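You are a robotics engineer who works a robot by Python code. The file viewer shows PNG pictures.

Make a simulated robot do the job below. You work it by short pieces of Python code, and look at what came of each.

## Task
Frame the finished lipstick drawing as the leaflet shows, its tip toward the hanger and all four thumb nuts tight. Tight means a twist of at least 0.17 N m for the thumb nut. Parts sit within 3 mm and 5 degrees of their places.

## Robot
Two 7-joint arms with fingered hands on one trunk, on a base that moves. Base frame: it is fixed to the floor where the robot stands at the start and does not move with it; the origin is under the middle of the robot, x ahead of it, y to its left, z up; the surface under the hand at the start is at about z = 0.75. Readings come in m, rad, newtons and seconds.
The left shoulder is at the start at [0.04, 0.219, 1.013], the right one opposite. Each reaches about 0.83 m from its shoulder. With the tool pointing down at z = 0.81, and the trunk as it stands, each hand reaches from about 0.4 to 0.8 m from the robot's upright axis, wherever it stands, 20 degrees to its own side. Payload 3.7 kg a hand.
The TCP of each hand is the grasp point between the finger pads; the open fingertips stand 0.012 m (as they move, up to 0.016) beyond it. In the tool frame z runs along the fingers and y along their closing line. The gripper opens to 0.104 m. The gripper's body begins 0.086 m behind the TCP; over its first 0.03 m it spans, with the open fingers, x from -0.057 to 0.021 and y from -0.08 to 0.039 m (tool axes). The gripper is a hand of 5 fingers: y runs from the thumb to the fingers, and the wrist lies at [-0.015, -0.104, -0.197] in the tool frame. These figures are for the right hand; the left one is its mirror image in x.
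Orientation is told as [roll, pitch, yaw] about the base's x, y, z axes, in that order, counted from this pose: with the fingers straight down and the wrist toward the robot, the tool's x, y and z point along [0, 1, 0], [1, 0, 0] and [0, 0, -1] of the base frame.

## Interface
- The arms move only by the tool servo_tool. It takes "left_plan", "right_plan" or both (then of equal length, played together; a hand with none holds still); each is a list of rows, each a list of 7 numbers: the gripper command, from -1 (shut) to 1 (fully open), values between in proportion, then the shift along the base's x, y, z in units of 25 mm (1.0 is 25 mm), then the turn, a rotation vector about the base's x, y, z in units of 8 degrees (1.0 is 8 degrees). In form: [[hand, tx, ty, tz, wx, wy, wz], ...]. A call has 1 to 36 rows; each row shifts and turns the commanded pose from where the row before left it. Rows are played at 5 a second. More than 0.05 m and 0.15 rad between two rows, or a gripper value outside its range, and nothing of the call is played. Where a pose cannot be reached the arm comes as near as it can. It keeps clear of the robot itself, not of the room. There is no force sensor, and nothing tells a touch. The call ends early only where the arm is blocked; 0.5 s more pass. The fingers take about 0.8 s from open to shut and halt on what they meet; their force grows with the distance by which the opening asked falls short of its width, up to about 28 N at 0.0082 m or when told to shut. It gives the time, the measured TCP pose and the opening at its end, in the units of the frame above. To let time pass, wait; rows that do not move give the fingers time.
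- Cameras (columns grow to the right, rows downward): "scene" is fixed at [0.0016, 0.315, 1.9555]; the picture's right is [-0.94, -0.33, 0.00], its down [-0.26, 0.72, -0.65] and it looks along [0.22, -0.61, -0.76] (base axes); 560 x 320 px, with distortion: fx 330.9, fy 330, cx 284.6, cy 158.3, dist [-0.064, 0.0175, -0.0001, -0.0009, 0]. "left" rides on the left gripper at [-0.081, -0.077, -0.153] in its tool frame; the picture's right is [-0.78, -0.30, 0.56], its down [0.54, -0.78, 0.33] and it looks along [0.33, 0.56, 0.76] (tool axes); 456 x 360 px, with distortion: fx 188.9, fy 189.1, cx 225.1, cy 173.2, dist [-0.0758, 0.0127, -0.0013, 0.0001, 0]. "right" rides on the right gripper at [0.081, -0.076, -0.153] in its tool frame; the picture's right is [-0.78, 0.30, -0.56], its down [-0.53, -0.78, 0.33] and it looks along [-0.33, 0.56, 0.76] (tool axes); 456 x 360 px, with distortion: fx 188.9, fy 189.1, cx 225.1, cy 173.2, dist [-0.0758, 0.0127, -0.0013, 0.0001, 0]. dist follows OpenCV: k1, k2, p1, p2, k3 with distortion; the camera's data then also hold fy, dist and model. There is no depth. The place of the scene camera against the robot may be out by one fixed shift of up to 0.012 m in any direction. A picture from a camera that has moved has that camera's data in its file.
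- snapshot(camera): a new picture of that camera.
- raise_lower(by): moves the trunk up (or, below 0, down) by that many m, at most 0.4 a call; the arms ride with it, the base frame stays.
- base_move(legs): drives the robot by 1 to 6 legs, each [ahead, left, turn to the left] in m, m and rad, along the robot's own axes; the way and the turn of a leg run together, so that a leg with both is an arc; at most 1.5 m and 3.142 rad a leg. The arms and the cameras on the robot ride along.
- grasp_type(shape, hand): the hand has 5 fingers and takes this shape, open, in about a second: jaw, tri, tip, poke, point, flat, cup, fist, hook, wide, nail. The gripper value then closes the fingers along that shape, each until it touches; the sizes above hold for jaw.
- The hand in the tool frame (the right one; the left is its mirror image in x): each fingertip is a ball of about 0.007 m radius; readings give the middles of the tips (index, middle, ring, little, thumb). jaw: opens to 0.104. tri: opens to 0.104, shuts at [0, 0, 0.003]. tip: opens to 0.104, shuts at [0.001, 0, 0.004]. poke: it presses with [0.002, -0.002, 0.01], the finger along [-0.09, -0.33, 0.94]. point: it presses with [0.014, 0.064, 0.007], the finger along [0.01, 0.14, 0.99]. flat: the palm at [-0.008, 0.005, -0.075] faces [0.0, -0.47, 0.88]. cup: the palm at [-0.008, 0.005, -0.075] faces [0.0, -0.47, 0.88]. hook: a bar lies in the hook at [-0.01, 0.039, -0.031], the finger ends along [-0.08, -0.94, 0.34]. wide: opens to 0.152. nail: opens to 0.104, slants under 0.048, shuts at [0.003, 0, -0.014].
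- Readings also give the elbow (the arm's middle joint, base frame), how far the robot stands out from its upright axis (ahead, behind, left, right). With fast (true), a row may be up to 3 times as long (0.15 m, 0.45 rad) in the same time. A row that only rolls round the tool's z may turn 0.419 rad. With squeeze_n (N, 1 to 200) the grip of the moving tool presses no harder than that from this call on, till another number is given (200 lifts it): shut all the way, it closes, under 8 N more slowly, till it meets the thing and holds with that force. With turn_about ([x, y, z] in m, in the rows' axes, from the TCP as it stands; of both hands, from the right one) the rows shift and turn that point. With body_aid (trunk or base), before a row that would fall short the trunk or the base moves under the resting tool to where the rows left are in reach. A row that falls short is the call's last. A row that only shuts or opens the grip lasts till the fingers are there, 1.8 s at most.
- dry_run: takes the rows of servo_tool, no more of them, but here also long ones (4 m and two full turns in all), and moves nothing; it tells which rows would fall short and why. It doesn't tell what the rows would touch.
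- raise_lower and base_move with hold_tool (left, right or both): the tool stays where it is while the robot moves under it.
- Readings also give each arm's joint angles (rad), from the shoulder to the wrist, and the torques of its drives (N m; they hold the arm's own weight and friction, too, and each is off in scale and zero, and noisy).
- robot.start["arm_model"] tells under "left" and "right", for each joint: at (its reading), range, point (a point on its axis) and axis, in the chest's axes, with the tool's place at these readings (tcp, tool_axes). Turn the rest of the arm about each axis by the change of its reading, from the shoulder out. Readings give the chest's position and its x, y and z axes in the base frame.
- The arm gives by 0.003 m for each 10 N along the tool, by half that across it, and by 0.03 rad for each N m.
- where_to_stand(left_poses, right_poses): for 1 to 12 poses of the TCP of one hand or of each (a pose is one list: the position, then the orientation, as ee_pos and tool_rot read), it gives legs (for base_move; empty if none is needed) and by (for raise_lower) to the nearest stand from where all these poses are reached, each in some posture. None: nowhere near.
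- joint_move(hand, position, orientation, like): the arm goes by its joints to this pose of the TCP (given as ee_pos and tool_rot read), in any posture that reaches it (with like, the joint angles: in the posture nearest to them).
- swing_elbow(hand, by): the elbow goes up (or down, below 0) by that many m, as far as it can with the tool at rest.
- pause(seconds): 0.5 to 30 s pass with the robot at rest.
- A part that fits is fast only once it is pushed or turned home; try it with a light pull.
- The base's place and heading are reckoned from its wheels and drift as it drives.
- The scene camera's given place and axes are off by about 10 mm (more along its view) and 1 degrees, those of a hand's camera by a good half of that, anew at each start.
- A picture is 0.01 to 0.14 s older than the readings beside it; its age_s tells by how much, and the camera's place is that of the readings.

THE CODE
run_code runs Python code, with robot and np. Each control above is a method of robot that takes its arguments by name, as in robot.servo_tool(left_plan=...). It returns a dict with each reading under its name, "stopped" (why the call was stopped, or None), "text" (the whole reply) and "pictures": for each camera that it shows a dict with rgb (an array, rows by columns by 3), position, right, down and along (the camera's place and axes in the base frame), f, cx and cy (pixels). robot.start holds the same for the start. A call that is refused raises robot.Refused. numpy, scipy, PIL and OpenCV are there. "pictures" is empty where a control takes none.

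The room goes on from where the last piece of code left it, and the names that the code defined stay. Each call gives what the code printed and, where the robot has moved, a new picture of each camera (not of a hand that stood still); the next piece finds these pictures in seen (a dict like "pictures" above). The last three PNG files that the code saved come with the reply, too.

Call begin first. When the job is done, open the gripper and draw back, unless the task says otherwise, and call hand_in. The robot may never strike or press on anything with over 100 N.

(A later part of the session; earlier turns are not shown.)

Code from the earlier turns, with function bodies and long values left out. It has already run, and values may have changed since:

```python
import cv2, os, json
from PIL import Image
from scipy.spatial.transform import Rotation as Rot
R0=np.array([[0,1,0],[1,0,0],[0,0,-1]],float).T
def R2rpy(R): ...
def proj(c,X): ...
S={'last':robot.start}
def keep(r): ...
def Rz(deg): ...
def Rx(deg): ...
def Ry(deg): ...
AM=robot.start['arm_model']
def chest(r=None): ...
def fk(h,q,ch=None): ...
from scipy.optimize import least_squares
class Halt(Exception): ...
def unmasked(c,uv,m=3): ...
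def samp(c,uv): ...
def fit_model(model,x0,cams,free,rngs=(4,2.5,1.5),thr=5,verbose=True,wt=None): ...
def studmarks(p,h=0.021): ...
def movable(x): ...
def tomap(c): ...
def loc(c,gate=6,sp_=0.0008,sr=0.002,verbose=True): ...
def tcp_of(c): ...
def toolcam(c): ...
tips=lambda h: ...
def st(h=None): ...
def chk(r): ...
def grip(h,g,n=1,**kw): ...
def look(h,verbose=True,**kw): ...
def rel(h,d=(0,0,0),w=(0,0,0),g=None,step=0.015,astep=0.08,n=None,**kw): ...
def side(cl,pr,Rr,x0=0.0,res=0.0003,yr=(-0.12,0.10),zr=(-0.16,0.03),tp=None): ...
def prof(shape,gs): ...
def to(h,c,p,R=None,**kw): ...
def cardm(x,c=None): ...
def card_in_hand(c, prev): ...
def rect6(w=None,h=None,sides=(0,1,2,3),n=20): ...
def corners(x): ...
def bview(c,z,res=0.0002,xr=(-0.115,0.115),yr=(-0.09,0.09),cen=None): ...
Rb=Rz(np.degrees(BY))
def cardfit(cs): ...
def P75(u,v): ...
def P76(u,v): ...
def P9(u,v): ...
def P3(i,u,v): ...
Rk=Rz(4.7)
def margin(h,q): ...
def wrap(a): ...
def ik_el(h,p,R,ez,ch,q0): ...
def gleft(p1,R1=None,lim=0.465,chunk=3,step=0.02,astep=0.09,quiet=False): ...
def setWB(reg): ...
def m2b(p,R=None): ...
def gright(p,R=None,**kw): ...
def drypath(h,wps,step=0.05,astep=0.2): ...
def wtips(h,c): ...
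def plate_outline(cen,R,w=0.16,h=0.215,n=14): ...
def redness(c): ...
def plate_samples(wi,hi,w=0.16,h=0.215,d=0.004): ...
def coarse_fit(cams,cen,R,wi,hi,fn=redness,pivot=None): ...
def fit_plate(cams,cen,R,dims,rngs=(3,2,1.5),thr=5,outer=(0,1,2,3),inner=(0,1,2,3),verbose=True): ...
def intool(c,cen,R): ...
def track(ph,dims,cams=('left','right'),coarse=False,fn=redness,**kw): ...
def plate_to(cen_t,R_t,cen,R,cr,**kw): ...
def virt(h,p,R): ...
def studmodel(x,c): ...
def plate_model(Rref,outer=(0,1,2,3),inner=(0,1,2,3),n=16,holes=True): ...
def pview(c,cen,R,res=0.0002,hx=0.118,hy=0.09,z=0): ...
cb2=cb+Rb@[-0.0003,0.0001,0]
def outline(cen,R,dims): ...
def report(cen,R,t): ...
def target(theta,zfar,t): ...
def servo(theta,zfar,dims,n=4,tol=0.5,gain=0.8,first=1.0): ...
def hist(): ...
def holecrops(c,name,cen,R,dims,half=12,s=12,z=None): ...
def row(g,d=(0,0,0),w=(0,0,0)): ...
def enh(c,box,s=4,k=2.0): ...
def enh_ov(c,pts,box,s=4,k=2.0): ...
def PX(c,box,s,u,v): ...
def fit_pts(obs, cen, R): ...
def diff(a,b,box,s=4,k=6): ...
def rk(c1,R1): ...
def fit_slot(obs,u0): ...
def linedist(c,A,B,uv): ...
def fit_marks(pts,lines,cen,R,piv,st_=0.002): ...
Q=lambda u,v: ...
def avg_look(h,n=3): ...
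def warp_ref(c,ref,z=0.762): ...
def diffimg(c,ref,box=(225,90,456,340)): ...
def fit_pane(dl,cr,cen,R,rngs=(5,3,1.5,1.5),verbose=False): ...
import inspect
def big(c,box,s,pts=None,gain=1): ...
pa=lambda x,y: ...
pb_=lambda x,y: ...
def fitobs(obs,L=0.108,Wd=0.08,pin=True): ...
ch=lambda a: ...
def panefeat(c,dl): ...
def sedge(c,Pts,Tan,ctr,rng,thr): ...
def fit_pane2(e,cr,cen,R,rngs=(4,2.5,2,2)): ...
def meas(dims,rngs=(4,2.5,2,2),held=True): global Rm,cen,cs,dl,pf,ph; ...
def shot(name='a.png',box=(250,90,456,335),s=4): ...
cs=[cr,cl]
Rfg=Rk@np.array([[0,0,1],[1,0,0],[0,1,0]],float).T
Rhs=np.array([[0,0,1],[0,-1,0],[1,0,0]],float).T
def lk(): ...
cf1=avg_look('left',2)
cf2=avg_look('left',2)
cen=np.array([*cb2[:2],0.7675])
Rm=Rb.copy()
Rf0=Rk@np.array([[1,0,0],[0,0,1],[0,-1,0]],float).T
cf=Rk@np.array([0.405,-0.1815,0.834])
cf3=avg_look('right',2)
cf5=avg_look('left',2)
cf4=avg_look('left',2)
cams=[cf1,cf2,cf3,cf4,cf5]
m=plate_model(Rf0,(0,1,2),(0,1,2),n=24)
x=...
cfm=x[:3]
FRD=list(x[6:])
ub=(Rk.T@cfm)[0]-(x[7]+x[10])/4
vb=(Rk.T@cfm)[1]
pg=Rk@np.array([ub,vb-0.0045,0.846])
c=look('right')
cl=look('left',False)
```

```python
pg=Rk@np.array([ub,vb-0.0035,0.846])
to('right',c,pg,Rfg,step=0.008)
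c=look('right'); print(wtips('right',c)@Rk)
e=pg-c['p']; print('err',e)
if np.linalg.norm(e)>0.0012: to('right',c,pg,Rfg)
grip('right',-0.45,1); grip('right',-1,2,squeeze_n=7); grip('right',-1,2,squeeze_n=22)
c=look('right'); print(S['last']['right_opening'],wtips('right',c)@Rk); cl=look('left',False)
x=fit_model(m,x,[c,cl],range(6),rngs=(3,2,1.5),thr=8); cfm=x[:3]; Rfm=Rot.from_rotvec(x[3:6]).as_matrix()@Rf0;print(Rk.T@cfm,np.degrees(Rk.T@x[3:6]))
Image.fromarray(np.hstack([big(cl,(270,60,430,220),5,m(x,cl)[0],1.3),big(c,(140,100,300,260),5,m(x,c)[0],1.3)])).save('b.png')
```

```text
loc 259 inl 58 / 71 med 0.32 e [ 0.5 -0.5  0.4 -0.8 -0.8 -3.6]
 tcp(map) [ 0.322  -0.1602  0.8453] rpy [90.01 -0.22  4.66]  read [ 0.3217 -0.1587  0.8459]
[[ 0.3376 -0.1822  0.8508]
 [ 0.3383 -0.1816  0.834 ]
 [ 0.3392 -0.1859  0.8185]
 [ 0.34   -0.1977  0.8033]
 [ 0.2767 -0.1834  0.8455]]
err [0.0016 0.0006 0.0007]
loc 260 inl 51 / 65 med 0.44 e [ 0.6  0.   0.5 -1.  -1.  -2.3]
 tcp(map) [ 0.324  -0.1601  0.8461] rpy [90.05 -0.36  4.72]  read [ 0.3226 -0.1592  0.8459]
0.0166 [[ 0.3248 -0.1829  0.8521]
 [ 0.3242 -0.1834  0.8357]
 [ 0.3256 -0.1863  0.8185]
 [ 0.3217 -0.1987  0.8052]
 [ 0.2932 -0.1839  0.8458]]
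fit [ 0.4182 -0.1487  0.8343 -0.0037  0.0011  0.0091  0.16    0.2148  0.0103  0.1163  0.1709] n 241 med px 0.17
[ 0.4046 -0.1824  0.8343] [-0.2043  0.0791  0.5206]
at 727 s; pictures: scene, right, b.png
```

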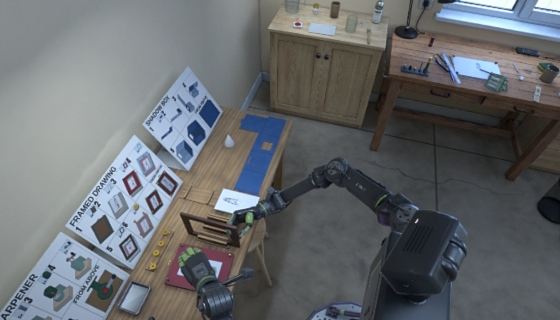

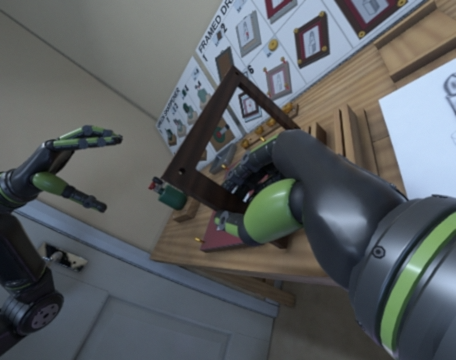

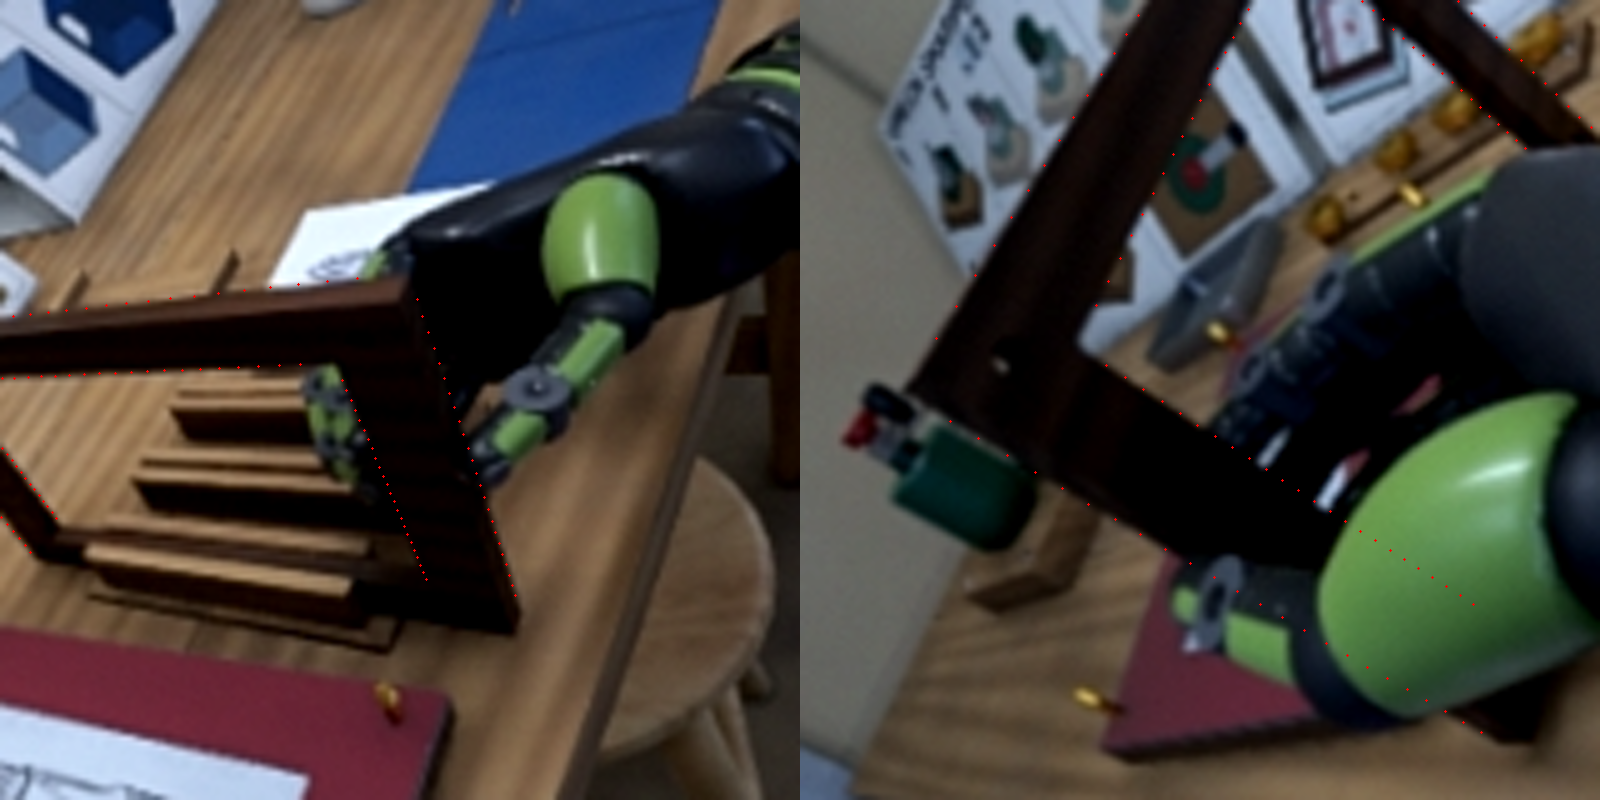

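```python
FRD=[0.1588,0.2148,0.0103,0.1160,0.1712]
ph=(c['R'].T@(cfm-c['p']),c['R'].T@Rfm)
def ftrack(rngs=(5,3,2,1.5),outer=(0,1,2,3),inner=(0,1,2,3),left=True,held=True):
    global ph,cen,Rm,cs
    cr=look('right',False); cs=[cr]+([look('left',False)] if left else [])
    if held: cen=cr['p']+cr['R']@ph[0]; Rm=cr['R']@ph[1]
    cen,Rm=fit_plate(cs,cen,Rm,FRD,rngs=rngs,thr=8,outer=outer,inner=inner,verbose=False)
    ph=(cr['R'].T@(cen-cr['p']),cr['R'].T@Rm)
    print('in tool',np.round(ph[0]*1000,1),'rot about tool xyz',np.round(np.degrees(Rot.from_matrix(ph[1]@R0).as_rotvec()),2),'open',S['last']['right_opening'])
def fshot(name='b.png',s=2):
    m=plate_model(Rm,n=24); x=np.array([*cen,0,0,0,*FRD])
    Image.fromarray(np.hstack([big(c,(0,0,456,360),s,m(x,c)[0],1.2) for c in cs[::-1]])).save(name)
print(np.round(ph[0]*1000,1),np.round(np.degrees(Rot.from_matrix(ph[1]@R0).as_rotvec()),2))
rel('right',[0,0,0.012],step=0.004,squeeze_n=200)
ftrack(outer=(0,1,2),inner=(0,1,2)); print(Rk.T@cen,np.degrees(Rk.T@Rot.from_matrix(Rm@Rf0.T).as_rotvec())); fshot()
```

```text
[-12.4  94.7   3.7] [ 0.51 -0.26  0.44]
in tool [-17.6  94.    3.9] rot about tool xyz [ 0.63 -0.58  4.37] open 0.0145
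[ 0.4037 -0.1816  0.8402] [-0.5024  4.2157  0.5352]
at 728 s; pictures: scene, right, b.png
```

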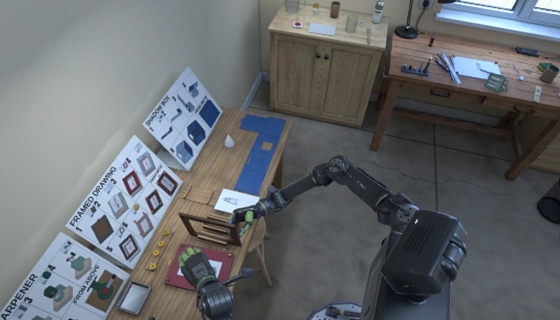

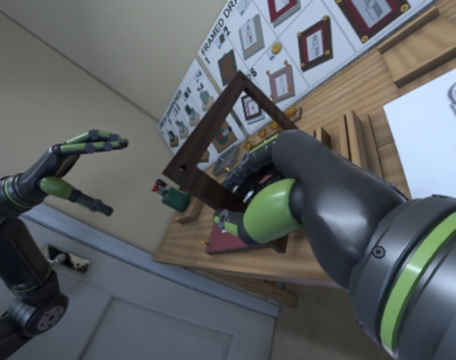

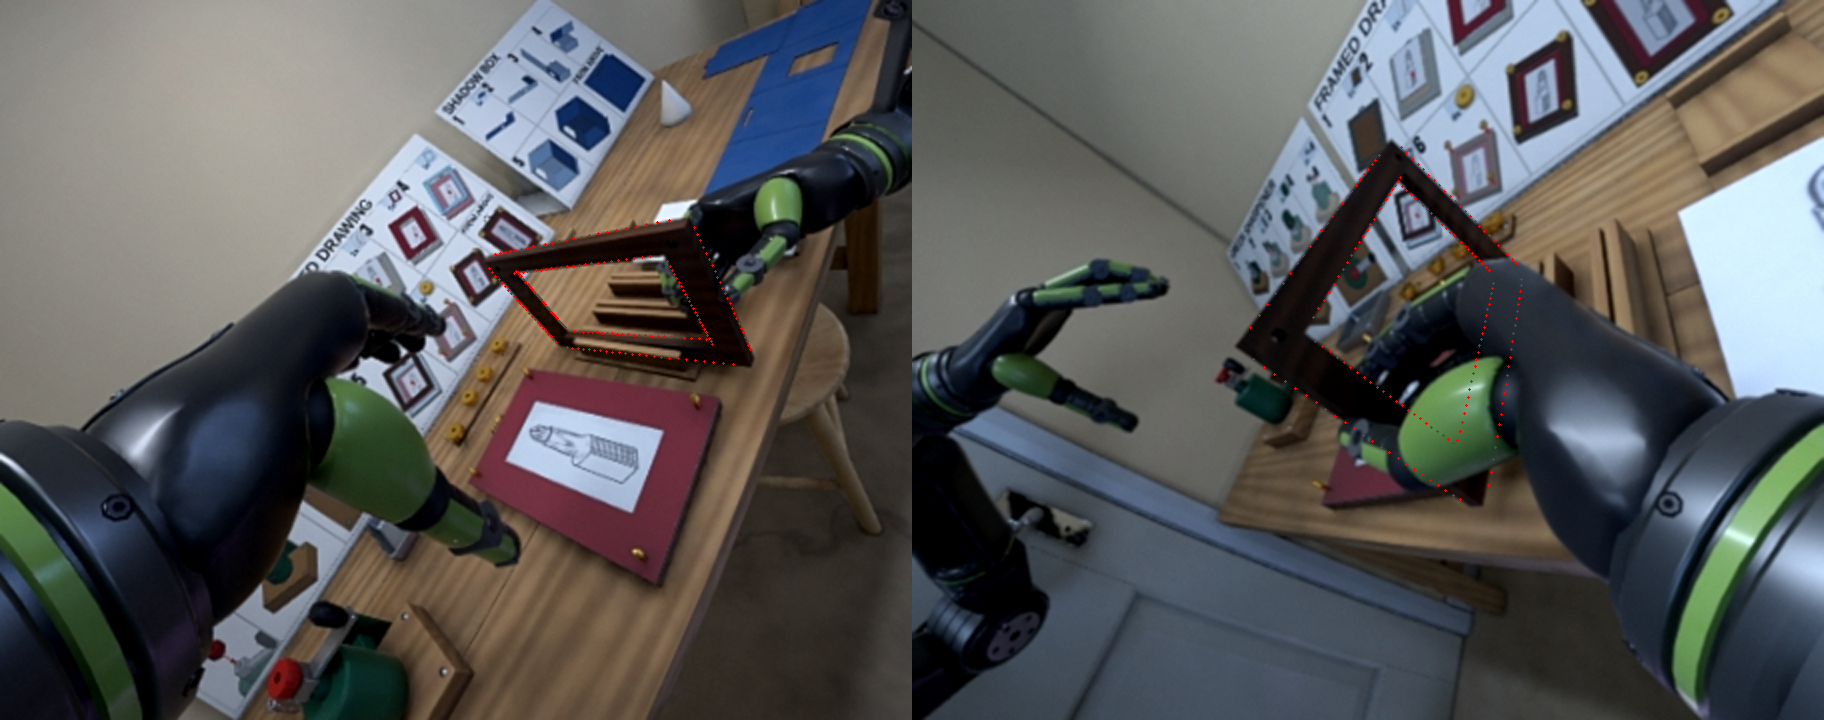

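```python
rel('right',[0,0,0.012],step=0.004)
ftrack(rngs=(7,5,3,2,1.5),outer=(0,1,2),inner=(0,1,2)); print(Rk.T@cen,np.degrees(Rk.T@Rot.from_matrix(Rm@Rf0.T).as_rotvec())); fshot(); print(np.round(tips('right')*1000,1).tolist())
```

```text
in tool [-20.9  93.5   4.5] rot about tool xyz [ 0.51 -0.53  6.82] open 0.0138
[ 0.4031 -0.1813  0.8492] [-0.4009  6.8314  0.4636]
[[7.3, 16.9, 5.0], [-11.0, 14.6, 3.4], [-26.9, 12.7, -1.0], [-41.0, 11.7, -12.6], [2.3, -16.8, 3.7]]
at 729 s; pictures: scene, right, b.png
```

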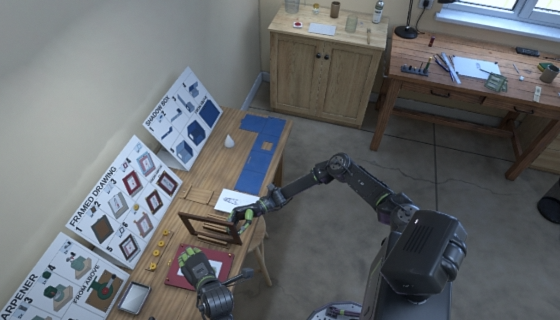

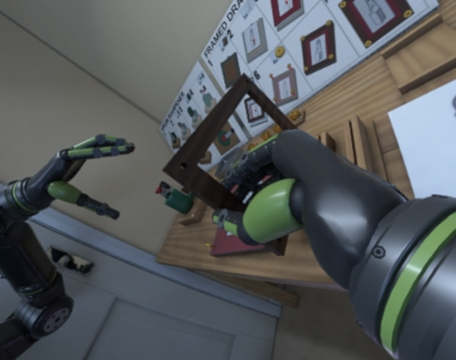

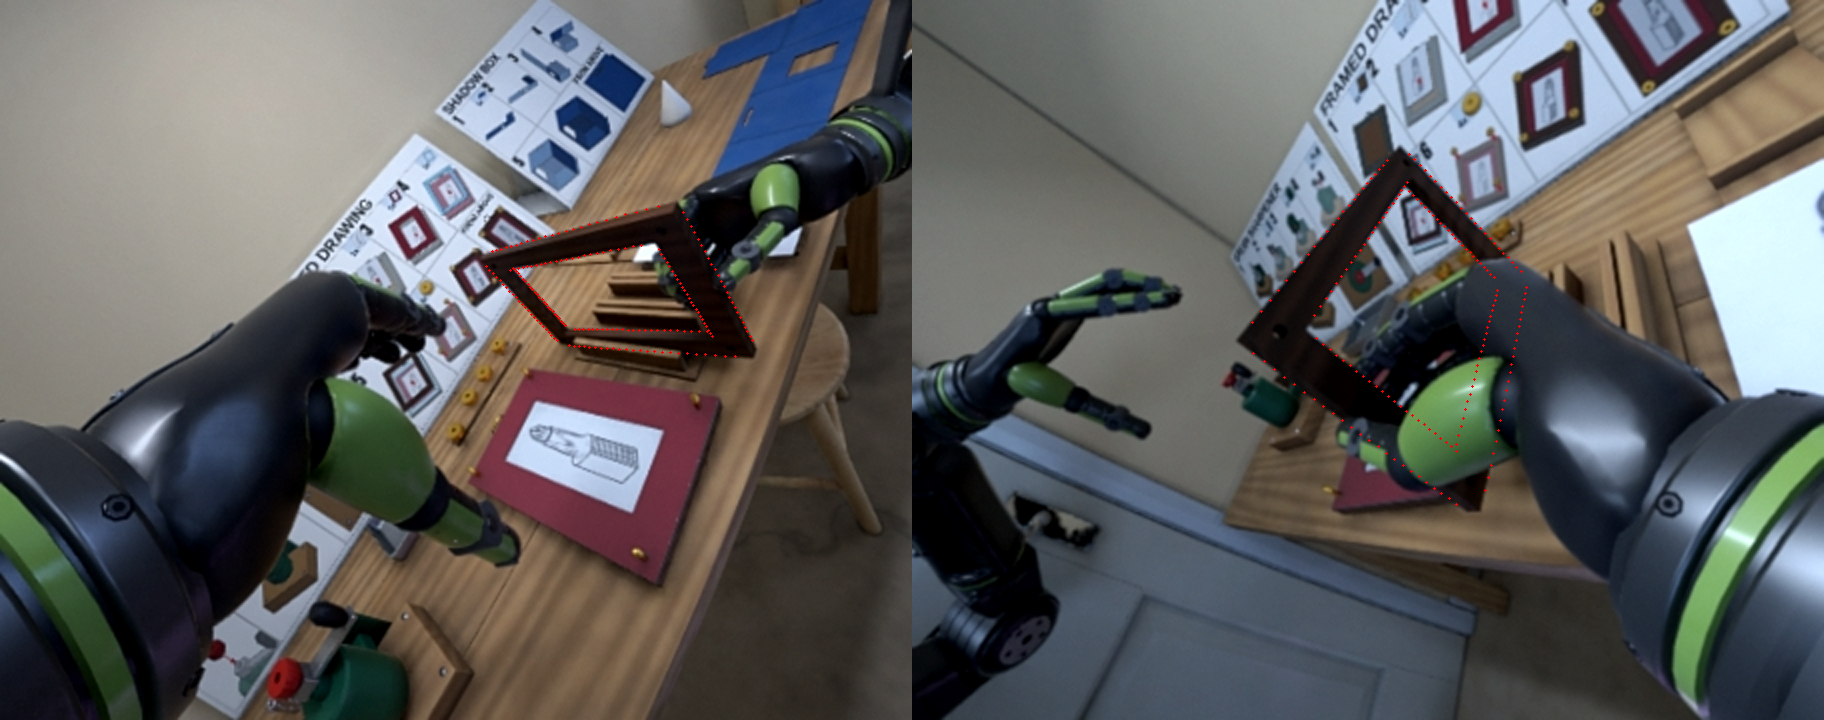

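```python
rel('right',[0,0,0.012],w=Rk@[0,-6,0],step=0.004,astep=0.03)
ftrack(rngs=(7,5,3,2,1.5),outer=(0,1,2),inner=(0,1,2)); print(Rk.T@cen,np.degrees(Rk.T@Rot.from_matrix(Rm@Rf0.T).as_rotvec()))
rel('right',[0,0,0.02],step=0.005)
ftrack(rngs=(5,3,2,1.5)); print(Rk.T@cen,np.degrees(Rk.T@Rot.from_matrix(Rm@Rf0.T).as_rotvec())); fshot(); print(np.round(tips('right')*1000,1).tolist())
```

```text
in tool [-34.4  90.2   4.9] rot about tool xyz [ 1.03 -0.59 14.  ] open 0.014
[ 0.4047 -0.1815  0.8574] [-0.6624  8.105   0.6707]
in tool [-26.   93.7   7. ] rot about tool xyz [ 2.11 -0.99  7.44] open 0.0142
[ 0.4051 -0.1793  0.8859] [-1.1306  1.4957  1.773 ]
[[4.4, 15.6, 3.9], [-11.6, 14.7, 4.2], [-27.3, 13.5, -0.6], [-41.0, 11.7, -12.6], [-0.5, -16.1, 2.0]]
at 731 s; pictures: scene, right, b.png
```

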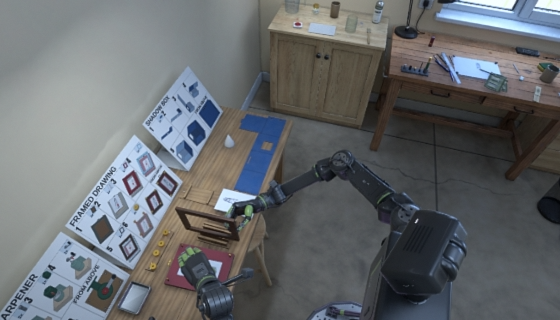

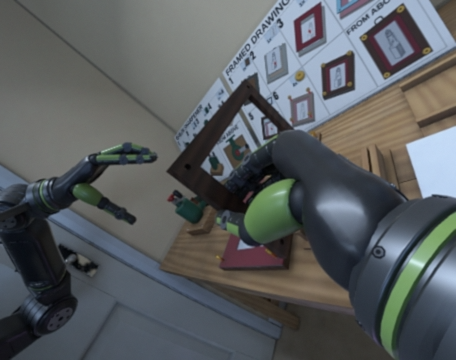

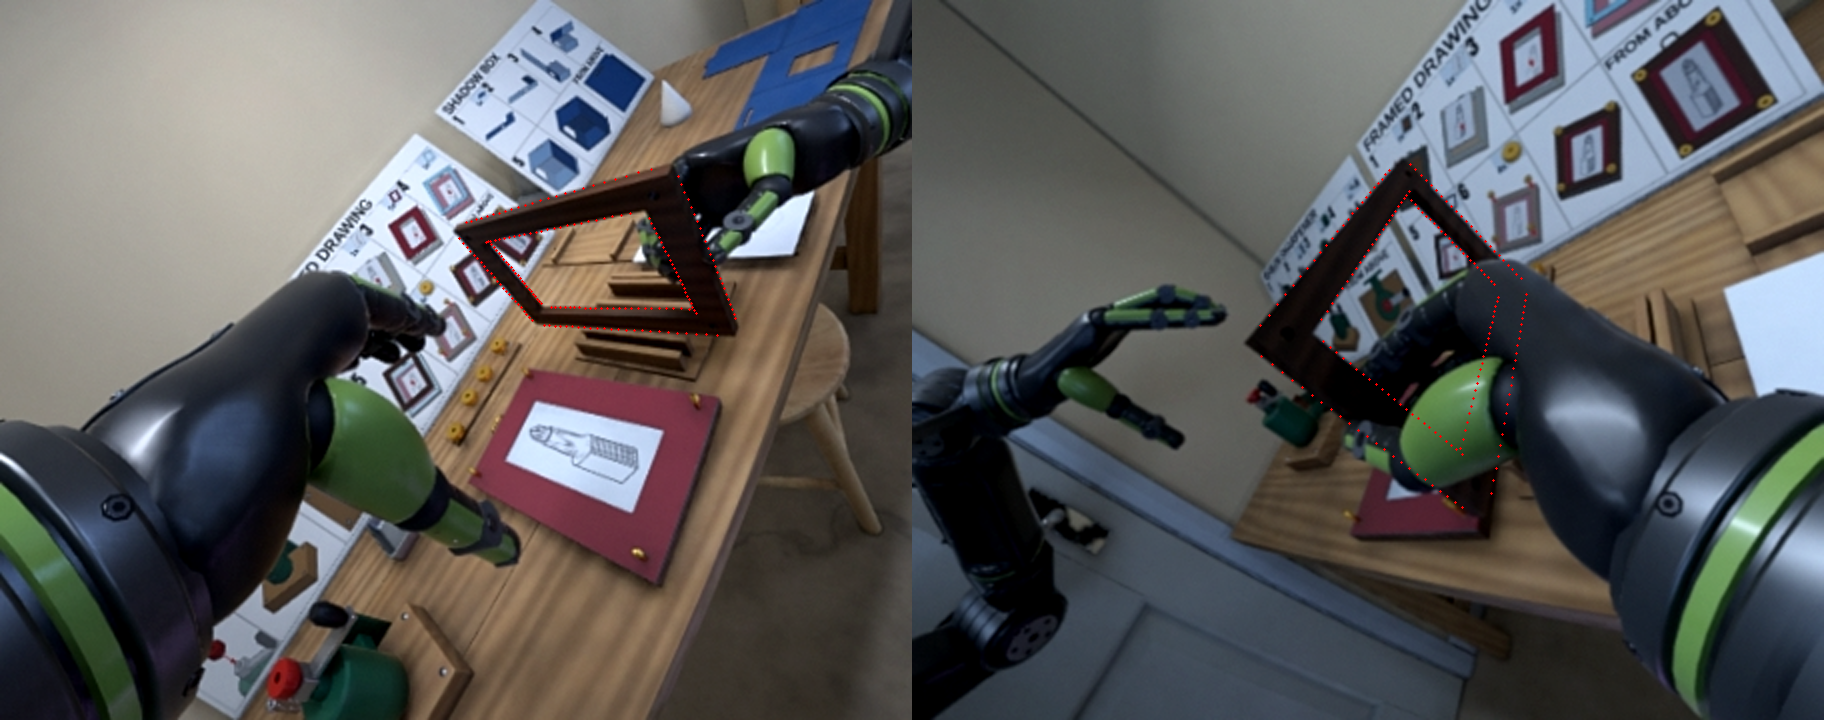

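```python
gleft([0.42,0.12,0.96],Rz(10)@R0,quiet=True)
rel('right',[0,0,0.008],w=Rk@[-45,0,0],astep=0.06)
ftrack(); print(cen)
rel('right',[0,0.015,-0.02],w=Rk@[-25,0,0],astep=0.06)
ftrack(rngs=(7,5,3,2,1.5)); print(cen); fshot(); st('right')
```

```text
in tool [-29.6  95.9  11. ] rot about tool xyz [1.56 4.56 9.92] open 0.0143
[ 0.423  -0.1574  0.889 ]
in tool [-28.4  96.   15.6] rot about tool xyz [ 1.39 10.73  9.57] open 0.0143
[ 0.424  -0.1493  0.877 ]
right [0.3252, -0.1523, 0.8993] [32.7 -4.   9.8] open 0.0143 elbow [0.0302, -0.4176, 1.2263] q [2.051, 0.592, -2.56, 1.63, -2.836, -0.072, -0.714]
out [0.746, 0.371, 0.372, 0.466] base [-0.2475, -0.0305, -0.007] chest [-0.2476, -0.031, 1.1157] t 739.4
at 739 s; pictures: scene, right, left, b.png
```

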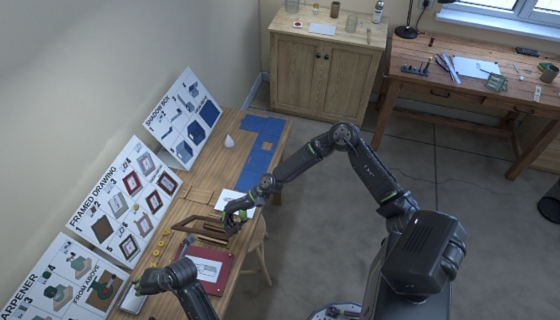

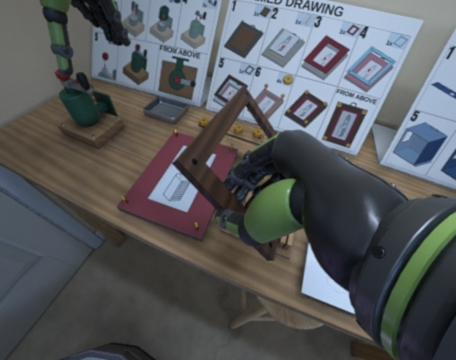

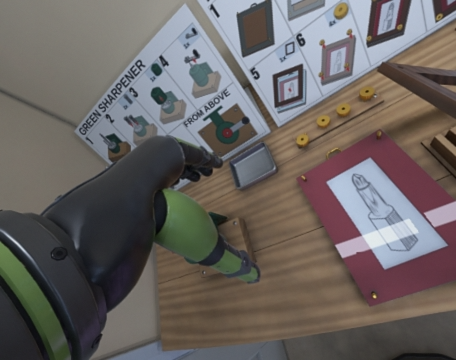

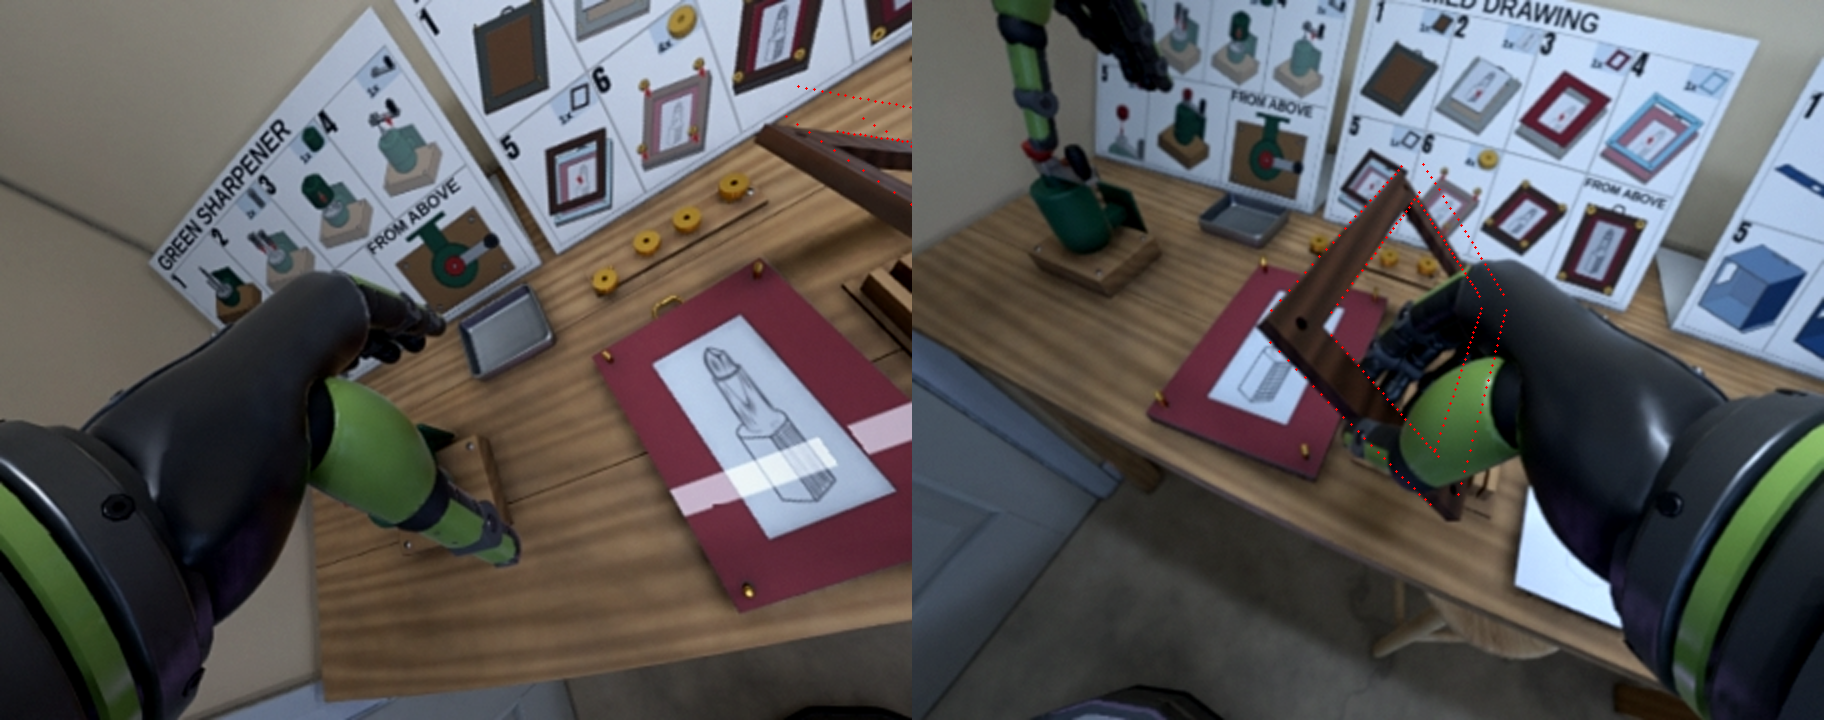

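```python
print(S['last']['text'][:400]); print(np.round(tips('right')*1000,1).tolist())
def dark(c):
    a=c['rgb'].astype(np.float32); return cv2.GaussianBlur(a.mean(2),(0,0),0.8)
def fscore(cams,cen,R):
    m=plate_model(R,n=24); x=np.array([*cen,0,0,0,*FRD]); sc=0
    for c in cams:
        P_,T=m(x,c); uv=proj(c,P_); t=proj(c,P_+T*1e-4)-uv; t/=np.linalg.norm(t,axis=1)[:,None]+1e-12; n=np.c_[-t[:,1],t[:,0]]
        ok=unmasked(c,uv); g=np.linalg.norm(samp(c,(uv+1.5*n)[:,None])-samp(c,(uv-1.5*n)[:,None]),axis=2)[:,0]
        sc+=np.minimum(g[ok],40).sum()
    return sc
def fsearch(ax=np.arange(-4,40,1.5),ay=(-6,-3,0,3,6),az=(3,5,7,9,11)):
    global cen,Rm,ph
    cr=cs[0]; best=[]
    for a in ax:
        for b in ay:
            for g in az:
                Rt=Rz(g)@Rx(a)@Ry(b); t=Rt@[-0.0137,0.0960,0]+[0,0,0.004]
                ce=cr['p']+cr['R']@t; R=cr['R']@Rt@R0.T
                best.append((fscore(cs,ce,R),a,b,g,ce,R))
    best.sort(key=lambda t:-t[0]); print([(round(b[0]),b[1],b[2],b[3]) for b in best[:5]])
    cen,Rm=fit_plate(cs,best[0][4],best[0][5],FRD,rngs=(3,2,1.5),thr=8)
    ph=(cr['R'].T@(cen-cr['p']),cr['R'].T@Rm)
    print('in tool',np.round(ph[0]*1000,1),'rot about tool xyz',np.round(np.degrees(Rot.from_matrix(ph[1]@R0).as_rotvec()),2),'TCP in frame',Rm.T@(cr['p']-cen))
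fsearch(); fshot()
```

```text
time_s: 739.4
left_ee_pos: [0.4201, 0.1154, 0.9595]
left_tool_rot: [0.001, -0.003, 0.173]
left_opening: 0.1037
left_shape: jaw
left_fingertips: [[-0.0063, 0.0588, 0.0026], [0.0116, 0.0588, 0.0038], [0.028, 0.0597, -0.0002], [0.0432, 0.0571, -0.0188], [0.0003, -0.059, 0.0024]]
left_joint angles: [1.262, 0.281, -0.798, 1.189, 0.52, -1.562, 0.712]
left_joint torques: [17.48, 0.86, 4.48, 2.48, -0.49, 
[[6.4, 16.9, 4.3], [-11.2, 14.9, 4.0], [-27.6, 9.8, -1.7], [-41.0, 11.7, -12.6], [-0.1, -15.7, 2.4]]
[(4681, np.float64(8.0), 6, 9), (4263, np.float64(5.0), 6, 9), (4187, np.float64(11.0), 6, 9), (4187, np.float64(8.0), 6, 11), (4108, np.float64(6.5), 6, 9)]
fit [ 0.4202 -0.1471  0.872   0.0572  0.0104 -0.0103  0.1588  0.2148  0.0103  0.116   0.1712] n 130 med px 0.17
in tool [-28.6  92.3  21.2] rot about tool xyz [7.31 9.96 9.87] TCP in frame [-0.0977  0.0144  0.0052]
at 739 s; pictures: b.png
```

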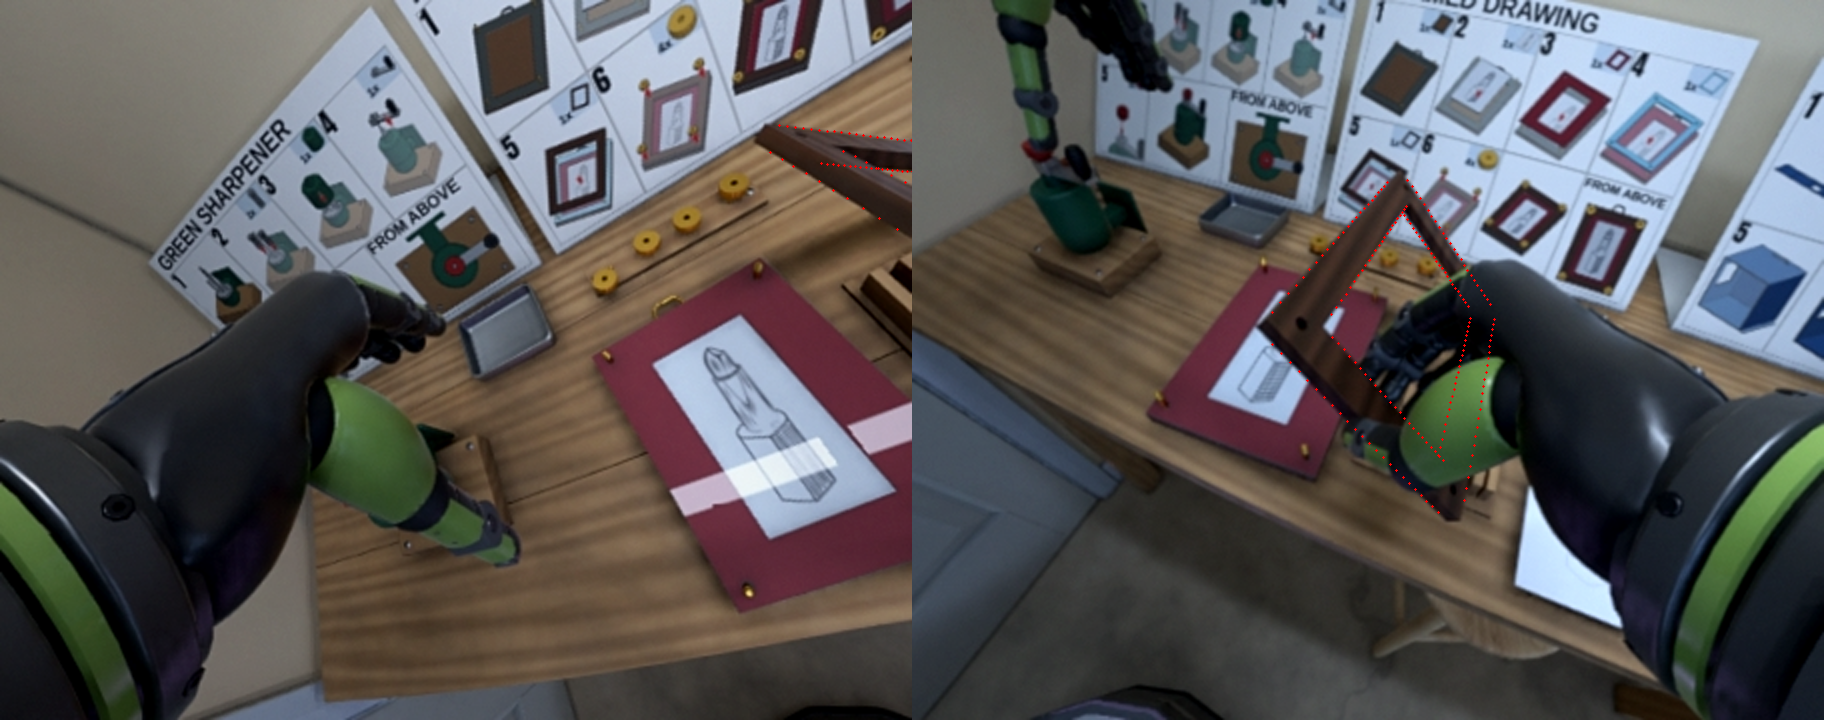

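```python
print(S['last']['text'][-700:]); print(S['last'].keys())
def hand_for(cen_t,R_t):
    Rh=R_t@ph[1].T; return cen_t-Rh@ph[0],Rh
p1,R1=hand_for(np.array([0.415,-0.09,0.85]),Rb@Rx(10)); p2,R2=hand_for(np.array([*cb2[:2],0.815]),Rb); p3,R3=hand_for(np.array([*cb2[:2],0.776]),Rb)
print(p1,np.degrees(R2rpy(R1)),p2,np.degrees(R2rpy(R2)))
drypath('right',[(p1,R1),(p2,R2),(p3,R3)],step=0.015,astep=0.05)
```

```text
0.0117, -0.0126], [-0.0001, -0.0157, 0.0024]]
right_joint angles: [2.051, 0.592, -2.56, 1.63, -2.836, -0.072, -0.714]
right_joint torques: [15.27, -1.49, 5.63, -4.5, 0.18, 0.32, -0.07]
right_elbow: [0.0302, -0.4176, 1.2263]
right hand out of reach, approached as far as the arm can: row 5 (row 5: joint 3, 5 at its end (1 is at the shoulder); short by 0.002 m and 0.052 rad)
right joints allow a turn about the tool's z of: [0.0, -1.745]
trunk travel left (down, up): [-0.354, 0.117]
robot x, y, heading: [-0.2475, -0.0305, -0.007]
stands out: [0.746, 0.371, 0.372, 0.466]
chest position: [-0.2476, -0.031, 1.1157]
chest axes: [[1.0, -0.0073, -0.0032], [0.0073, 1.0, 0.0005], [0.0032, -0.0005, 1.0]]
dict_keys(['stopped', 'text', 'time_s', 'left_ee_pos', 'left_tool_rot', 'left_opening', 'left_shape', 'left_fingertips', 'left_joint angles', 'left_joint torques', 'left_elbow', 'right_ee_pos', 'right_tool_rot', 'right_opening', 'right_shape', 'right_fingertips', 'right_joint angles', 'right_joint torques', 'right_elbow', 'right hand out of reach, approached as far as the arm can', "right joints allow a turn about the tool's z of", 'trunk travel left (down, up)', 'robot x, y, heading', 'stands out', 'chest position', 'chest axes', 'pictures'])
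[ 0.3164 -0.0916  0.8576] [-0.6518 -8.0967 17.8924] [ 0.311  -0.0236  0.8202] [-10.5828  -6.3786  19.1468]
[12, 18, 21] right hand would fall short: row 2, 3 (row 2: joint 3, 5 at its end (1 is at the shoulder); short by 0.006 m and 0.052 rad; another posture of the arm reaches the last pose; with body_aid the robot looks for a place from which the rows are in reach)
right fingertips at the last pose, as now bent (base frame): [[0.327, -0.015, 0.777], [0.33, -0.032, 0.781], [0.329, -0.048, 0.788], [0.334, -0.06, 0.802], [0.297, -0.031, 0.777]]
at 739 s; pictures: scene
```

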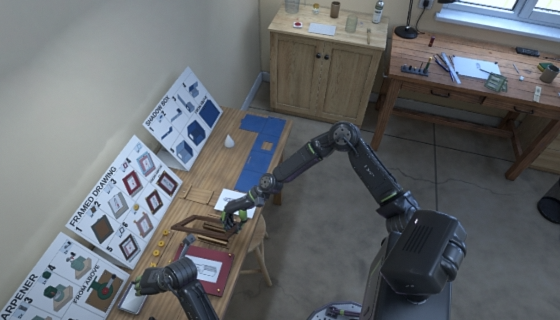

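```python
print(AM['right']['range'])
def selfmotion(h,p,R,q0,zs):
    q=np.array(q0,float)
    for ez in zs:
        def f(q):
            pp,RR,pts=fk(h,q,None)
            return np.r_[pp-p,0.3*Rot.from_matrix(RR@R.T).as_rotvec(),pts[3,2]-ez]
        s=least_squares(f,q,max_nfev=100); q=s.x; print(round(ez,3),np.round(q,2),'%.4f'%np.linalg.norm(s.fun))
    return q
q0=S['last']['right_joint angles']; p0,Ra,pts=fk('right',q0,None); print(p0,pts[3])
q=selfmotion('right',p0,Ra,q0,np.arange(pts[3,2],1.0,-0.015))
```

```text
[[-1.15192, 2.96706], [-0.40143, 2.56563], [-2.56563, 2.56563], [0.03491, 2.51327], [-2.86234, 2.86234], [-2.00713, 2.00713], [-3.00197, 3.00197]]
[ 0.3239 -0.1518  0.8997] [ 0.0349 -0.4194  1.2255]
1.225 [ 2.05  0.59 -2.56  1.63 -2.84 -0.07 -0.71] 0.0000
1.21 [ 2.    0.65 -2.46  1.63 -3.84 -0.09  0.23] 0.0000
1.195 [ 1.95  0.69 -2.36  1.63 -4.26 -0.14  0.59] 0.0000
1.18 [ 1.89  0.74 -2.26  1.63 -4.45 -0.2   0.72] 0.0000
1.165 [ 1.83  0.77 -2.16  1.63 -4.56 -0.26  0.78] 0.0000
1.15 [ 1.76  0.8  -2.06  1.63 -4.63 -0.32  0.8 ] 0.0000
1.135 [ 1.69  0.82 -1.95  1.63 -4.69 -0.38  0.81] 0.0000
1.12 [ 1.61  0.84 -1.84  1.63 -4.74 -0.44  0.81] 0.0000
1.105 [ 1.54  0.85 -1.73  1.63 -4.78 -0.49  0.81] 0.0000
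1.09 [ 1.46  0.85 -1.62  1.63 -4.82 -0.55  0.8 ] 0.0000
1.075 [ 1.38  0.85 -1.51  1.63 -4.86 -0.6   0.78] 0.0000
1.06 [ 1.31  0.85 -1.4   1.63 -4.89 -0.66  0.77] 0.0000
1.045 [ 1.23  0.84 -1.29  1.63 -4.93 -0.71  0.75] 0.0000
1.03 [ 1.16  0.82 -1.19  1.63 -4.96 -0.77  0.73] 0.0000
1.015 [ 1.09  0.8  -1.08  1.63 -5.   -0.82  0.71] 0.0000
1.0 [ 1.02  0.77 -0.98  1.63 -5.03 -0.88  0.69] 0.0000
at 739 s; pictures: none, as the robot has not moved
```

```python
ch=chest()
def bv(q): return np.round([q[5]*np.cos(q[4]),q[5]*np.sin(q[4])],2)
for nm,(p,R) in dict(p1=(p1,R1),p2=(p2,R2),p3=(p3,R3)).items():
    for ez in (1.2,1.15,1.1,1.05,1.0):
        qa,qb,e=ik_el('right',*m2b(p,R),ez,ch,np.array(q0)); print(nm,ez,np.round(qb,2),bv(qb),'%.4f'%e)
for nm,dR,dp in (('rx-10',Rx(-10),0),('ry10',Ry(10),0),('ry-10',Ry(-10),0),('rz10',Rz(10),0),('rz-10',Rz(-10),0),('y+5',np.eye(3),[0,.05,0]),('z-4',np.eye(3),[0,0,-.04]),('x+3',np.eye(3),[.03,0,0])):
    qa,qb,e=ik_el('right',p0+np.array(dp),dR@Ra,1.215,ch,np.array(q0)); print(nm,np.round(qb,2),bv(qb),'%.4f'%e)
```

```text
p1 1.2 [ 1.9   0.39 -2.28  1.73  0.8  -0.66  1.58] [-0.46 -0.47] 0.0000
p1 1.15 [ 1.72  0.5  -2.02  1.73  0.79 -0.81  1.36] [-0.57 -0.58] 0.0000
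p1 1.1 [ 1.53  0.56 -1.76  1.73  0.76 -0.95  1.18] [-0.69 -0.65] 0.0000
p1 1.05 [ 1.33  0.57 -1.5   1.73  0.7  -1.07  1.02] [-0.82 -0.69] 0.0000
p1 1.0 [ 1.13  0.53 -1.23  1.73  0.62 -1.19  0.86] [-0.96 -0.69] 0.0000
p2 1.2 [ 1.89  0.02 -2.39  1.57  0.89 -0.77  1.68] [-0.49 -0.6 ] 0.0000
p2 1.15 [ 1.71  0.16 -2.13  1.57  0.8  -0.95  1.47] [-0.66 -0.68] 0.0000
p2 1.1 [ 1.54  0.24 -1.89  1.57  0.7  -1.09  1.3 ] [-0.83 -0.7 ] 0.0000
p2 1.05 [ 1.36  0.28 -1.66  1.57  0.6  -1.2   1.13] [-1.   -0.67] 0.0000
p2 1.0 [ 1.18  0.27 -1.42  1.57  0.47 -1.3   0.96] [-1.16 -0.59] 0.0000
p3 1.2 [ 1.9  -0.15 -2.62  1.52  0.83 -0.62  1.96] [-0.42 -0.46] 0.0000
p3 1.15 [ 1.72  0.07 -2.3   1.52  0.76 -0.84  1.64] [-0.61 -0.58] 0.0000
p3 1.1 [ 1.55  0.19 -2.04  1.52  0.67 -0.99  1.43] [-0.77 -0.62] 0.0000
p3 1.05 [ 1.37  0.25 -1.8   1.52  0.57 -1.11  1.24] [-0.93 -0.6 ] 0.0000
p3 1.0 [ 1.19  0.27 -1.54  1.52  0.45 -1.2   1.05] [-1.08 -0.53] 0.0000
rx-10 [ 2.01  0.62 -2.38  1.65  1.57 -0.28  1.03] [-0.   -0.28] 0.0000
ry10 [ 2.    0.59 -2.47  1.5   2.71 -0.31  0.1 ] [ 0.28 -0.13] 0.0000
ry-10 [ 2.03  0.65 -2.55  1.73 -0.74 -0.17 -2.96] [-0.12  0.11] 0.0000
rz10 [ 2.01  0.58 -2.54  1.5  -2.91 -0.3  -0.76] [0.29 0.07] 0.0000
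rz-10 [ 2.02  0.65 -2.45  1.74  0.7  -0.2   2.09] [-0.15 -0.13] 0.0000
y+5 [ 1.99  0.53 -2.43  1.64  1.33 -0.07  1.43] [-0.02 -0.07] 0.0000
z-4 [ 1.99  0.51 -2.66  1.59 -1.71 -0.15 -1.81] [0.02 0.15] 0.0000
x+3 [ 1.99  0.54 -2.53  1.48 -3.   -0.15 -0.54] [0.15 0.02] 0.0000
at 739 s; pictures: none, as the robot has not moved
```

```python
pr,Rr=cs[0]['p'],cs[0]['R']
for a,b,g in ((-2,-7,-6),(0,-8,-4),(-3,-8,-8)):
    Rw=Rx(a)@Ry(b)@Rz(g)@Rr
    drypath('right',[(pr,Rw),(p1,R1),(p2,R2),(p3,R3)],step=0.015,astep=0.05)
```

```text
[4, 15, 21, 24] every row is in reach
right fingertips at the last pose, as now bent (base frame): [[0.326, -0.016, 0.777], [0.33, -0.032, 0.781], [0.329, -0.048, 0.788], [0.333, -0.06, 0.802], [0.297, -0.031, 0.778]]
[4, 16, 22, 25] every row is in reach
right fingertips at the last pose, as now bent (base frame): [[0.327, -0.016, 0.777], [0.33, -0.033, 0.781], [0.329, -0.048, 0.788], [0.334, -0.06, 0.802], [0.297, -0.032, 0.777]]
[5, 16, 22, 25] every row is in reach
right fingertips at the last pose, as now bent (base frame): [[0.326, -0.016, 0.777], [0.33, -0.032, 0.781], [0.329, -0.048, 0.789], [0.333, -0.06, 0.802], [0.297, -0.032, 0.778]]
at 739 s; pictures: scene
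```

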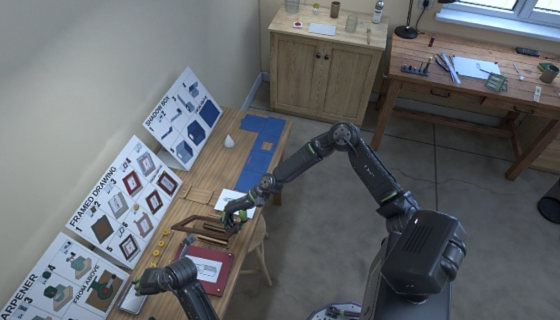

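```python
def play(h,rows,**kw):
    for i in range(0,len(rows),36):
        r=keep(robot.servo_tool(**{h+'_plan':[[float(x) for x in q] for q in rows[i:i+36]]},**kw))
        if r['stopped']: print('STOPPED',r['stopped']); raise Halt(r['stopped'])
        for k in r:
            if 'out of reach' in k: print('SHORT',k,r[k]); raise Halt(k)
    return r
gright(pr,Rx(-2)@Ry(-7)@Rz(-6)@Rr,step=0.015,astep=0.05)
gright(p1,R1,step=0.015,astep=0.05)
ftrack(rngs=(6,4,3,2,1.5)); print(cen,Rm.T@(cs[0]['p']-cen)); report(cen,Rm,0.0105); fshot();print(np.round(tips('right')*1000,1).tolist())
```

```text
right at [ 0.3252 -0.1531  0.8989] err mm [0.2 0.  0.3] deg [-0.19  0.11 -0.03] open 0.0138 q [1.974, 0.698, -2.409, 1.77, -2.803, 0.237, -0.88]
right at [ 0.3173 -0.0937  0.8569] err mm [ 0.5  0.1 -0.9] deg [ 0.05 -0.09  0.09] open 0.0138 q [1.986, 0.318, -2.419, 1.737, -2.386, 0.581, -1.405]
in tool [-26.4  92.2  19.4] rot about tool xyz [ 6.37 10.13  9.04] open 0.0138
[ 0.4136 -0.0891  0.8522] [-0.0968  0.0136  0.0053]
hole-stud (mm; x,y, underside above board) FL,FR,NL,NR: [[-7.2, -64.6, 96.5], [-4.9, -62.5, 72.8], [-7.1, -67.2, 92.7], [-4.9, -65.1, 69.0]] rot [10.18 -1.07  0.89]
[[5.6, 16.0, 4.3], [-11.2, 14.9, 4.0], [-27.2, 9.2, -0.6], [-41.0, 11.7, -12.6], [0.2, -15.9, 3.2]]
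at 743 s; pictures: scene, right, b.png
```

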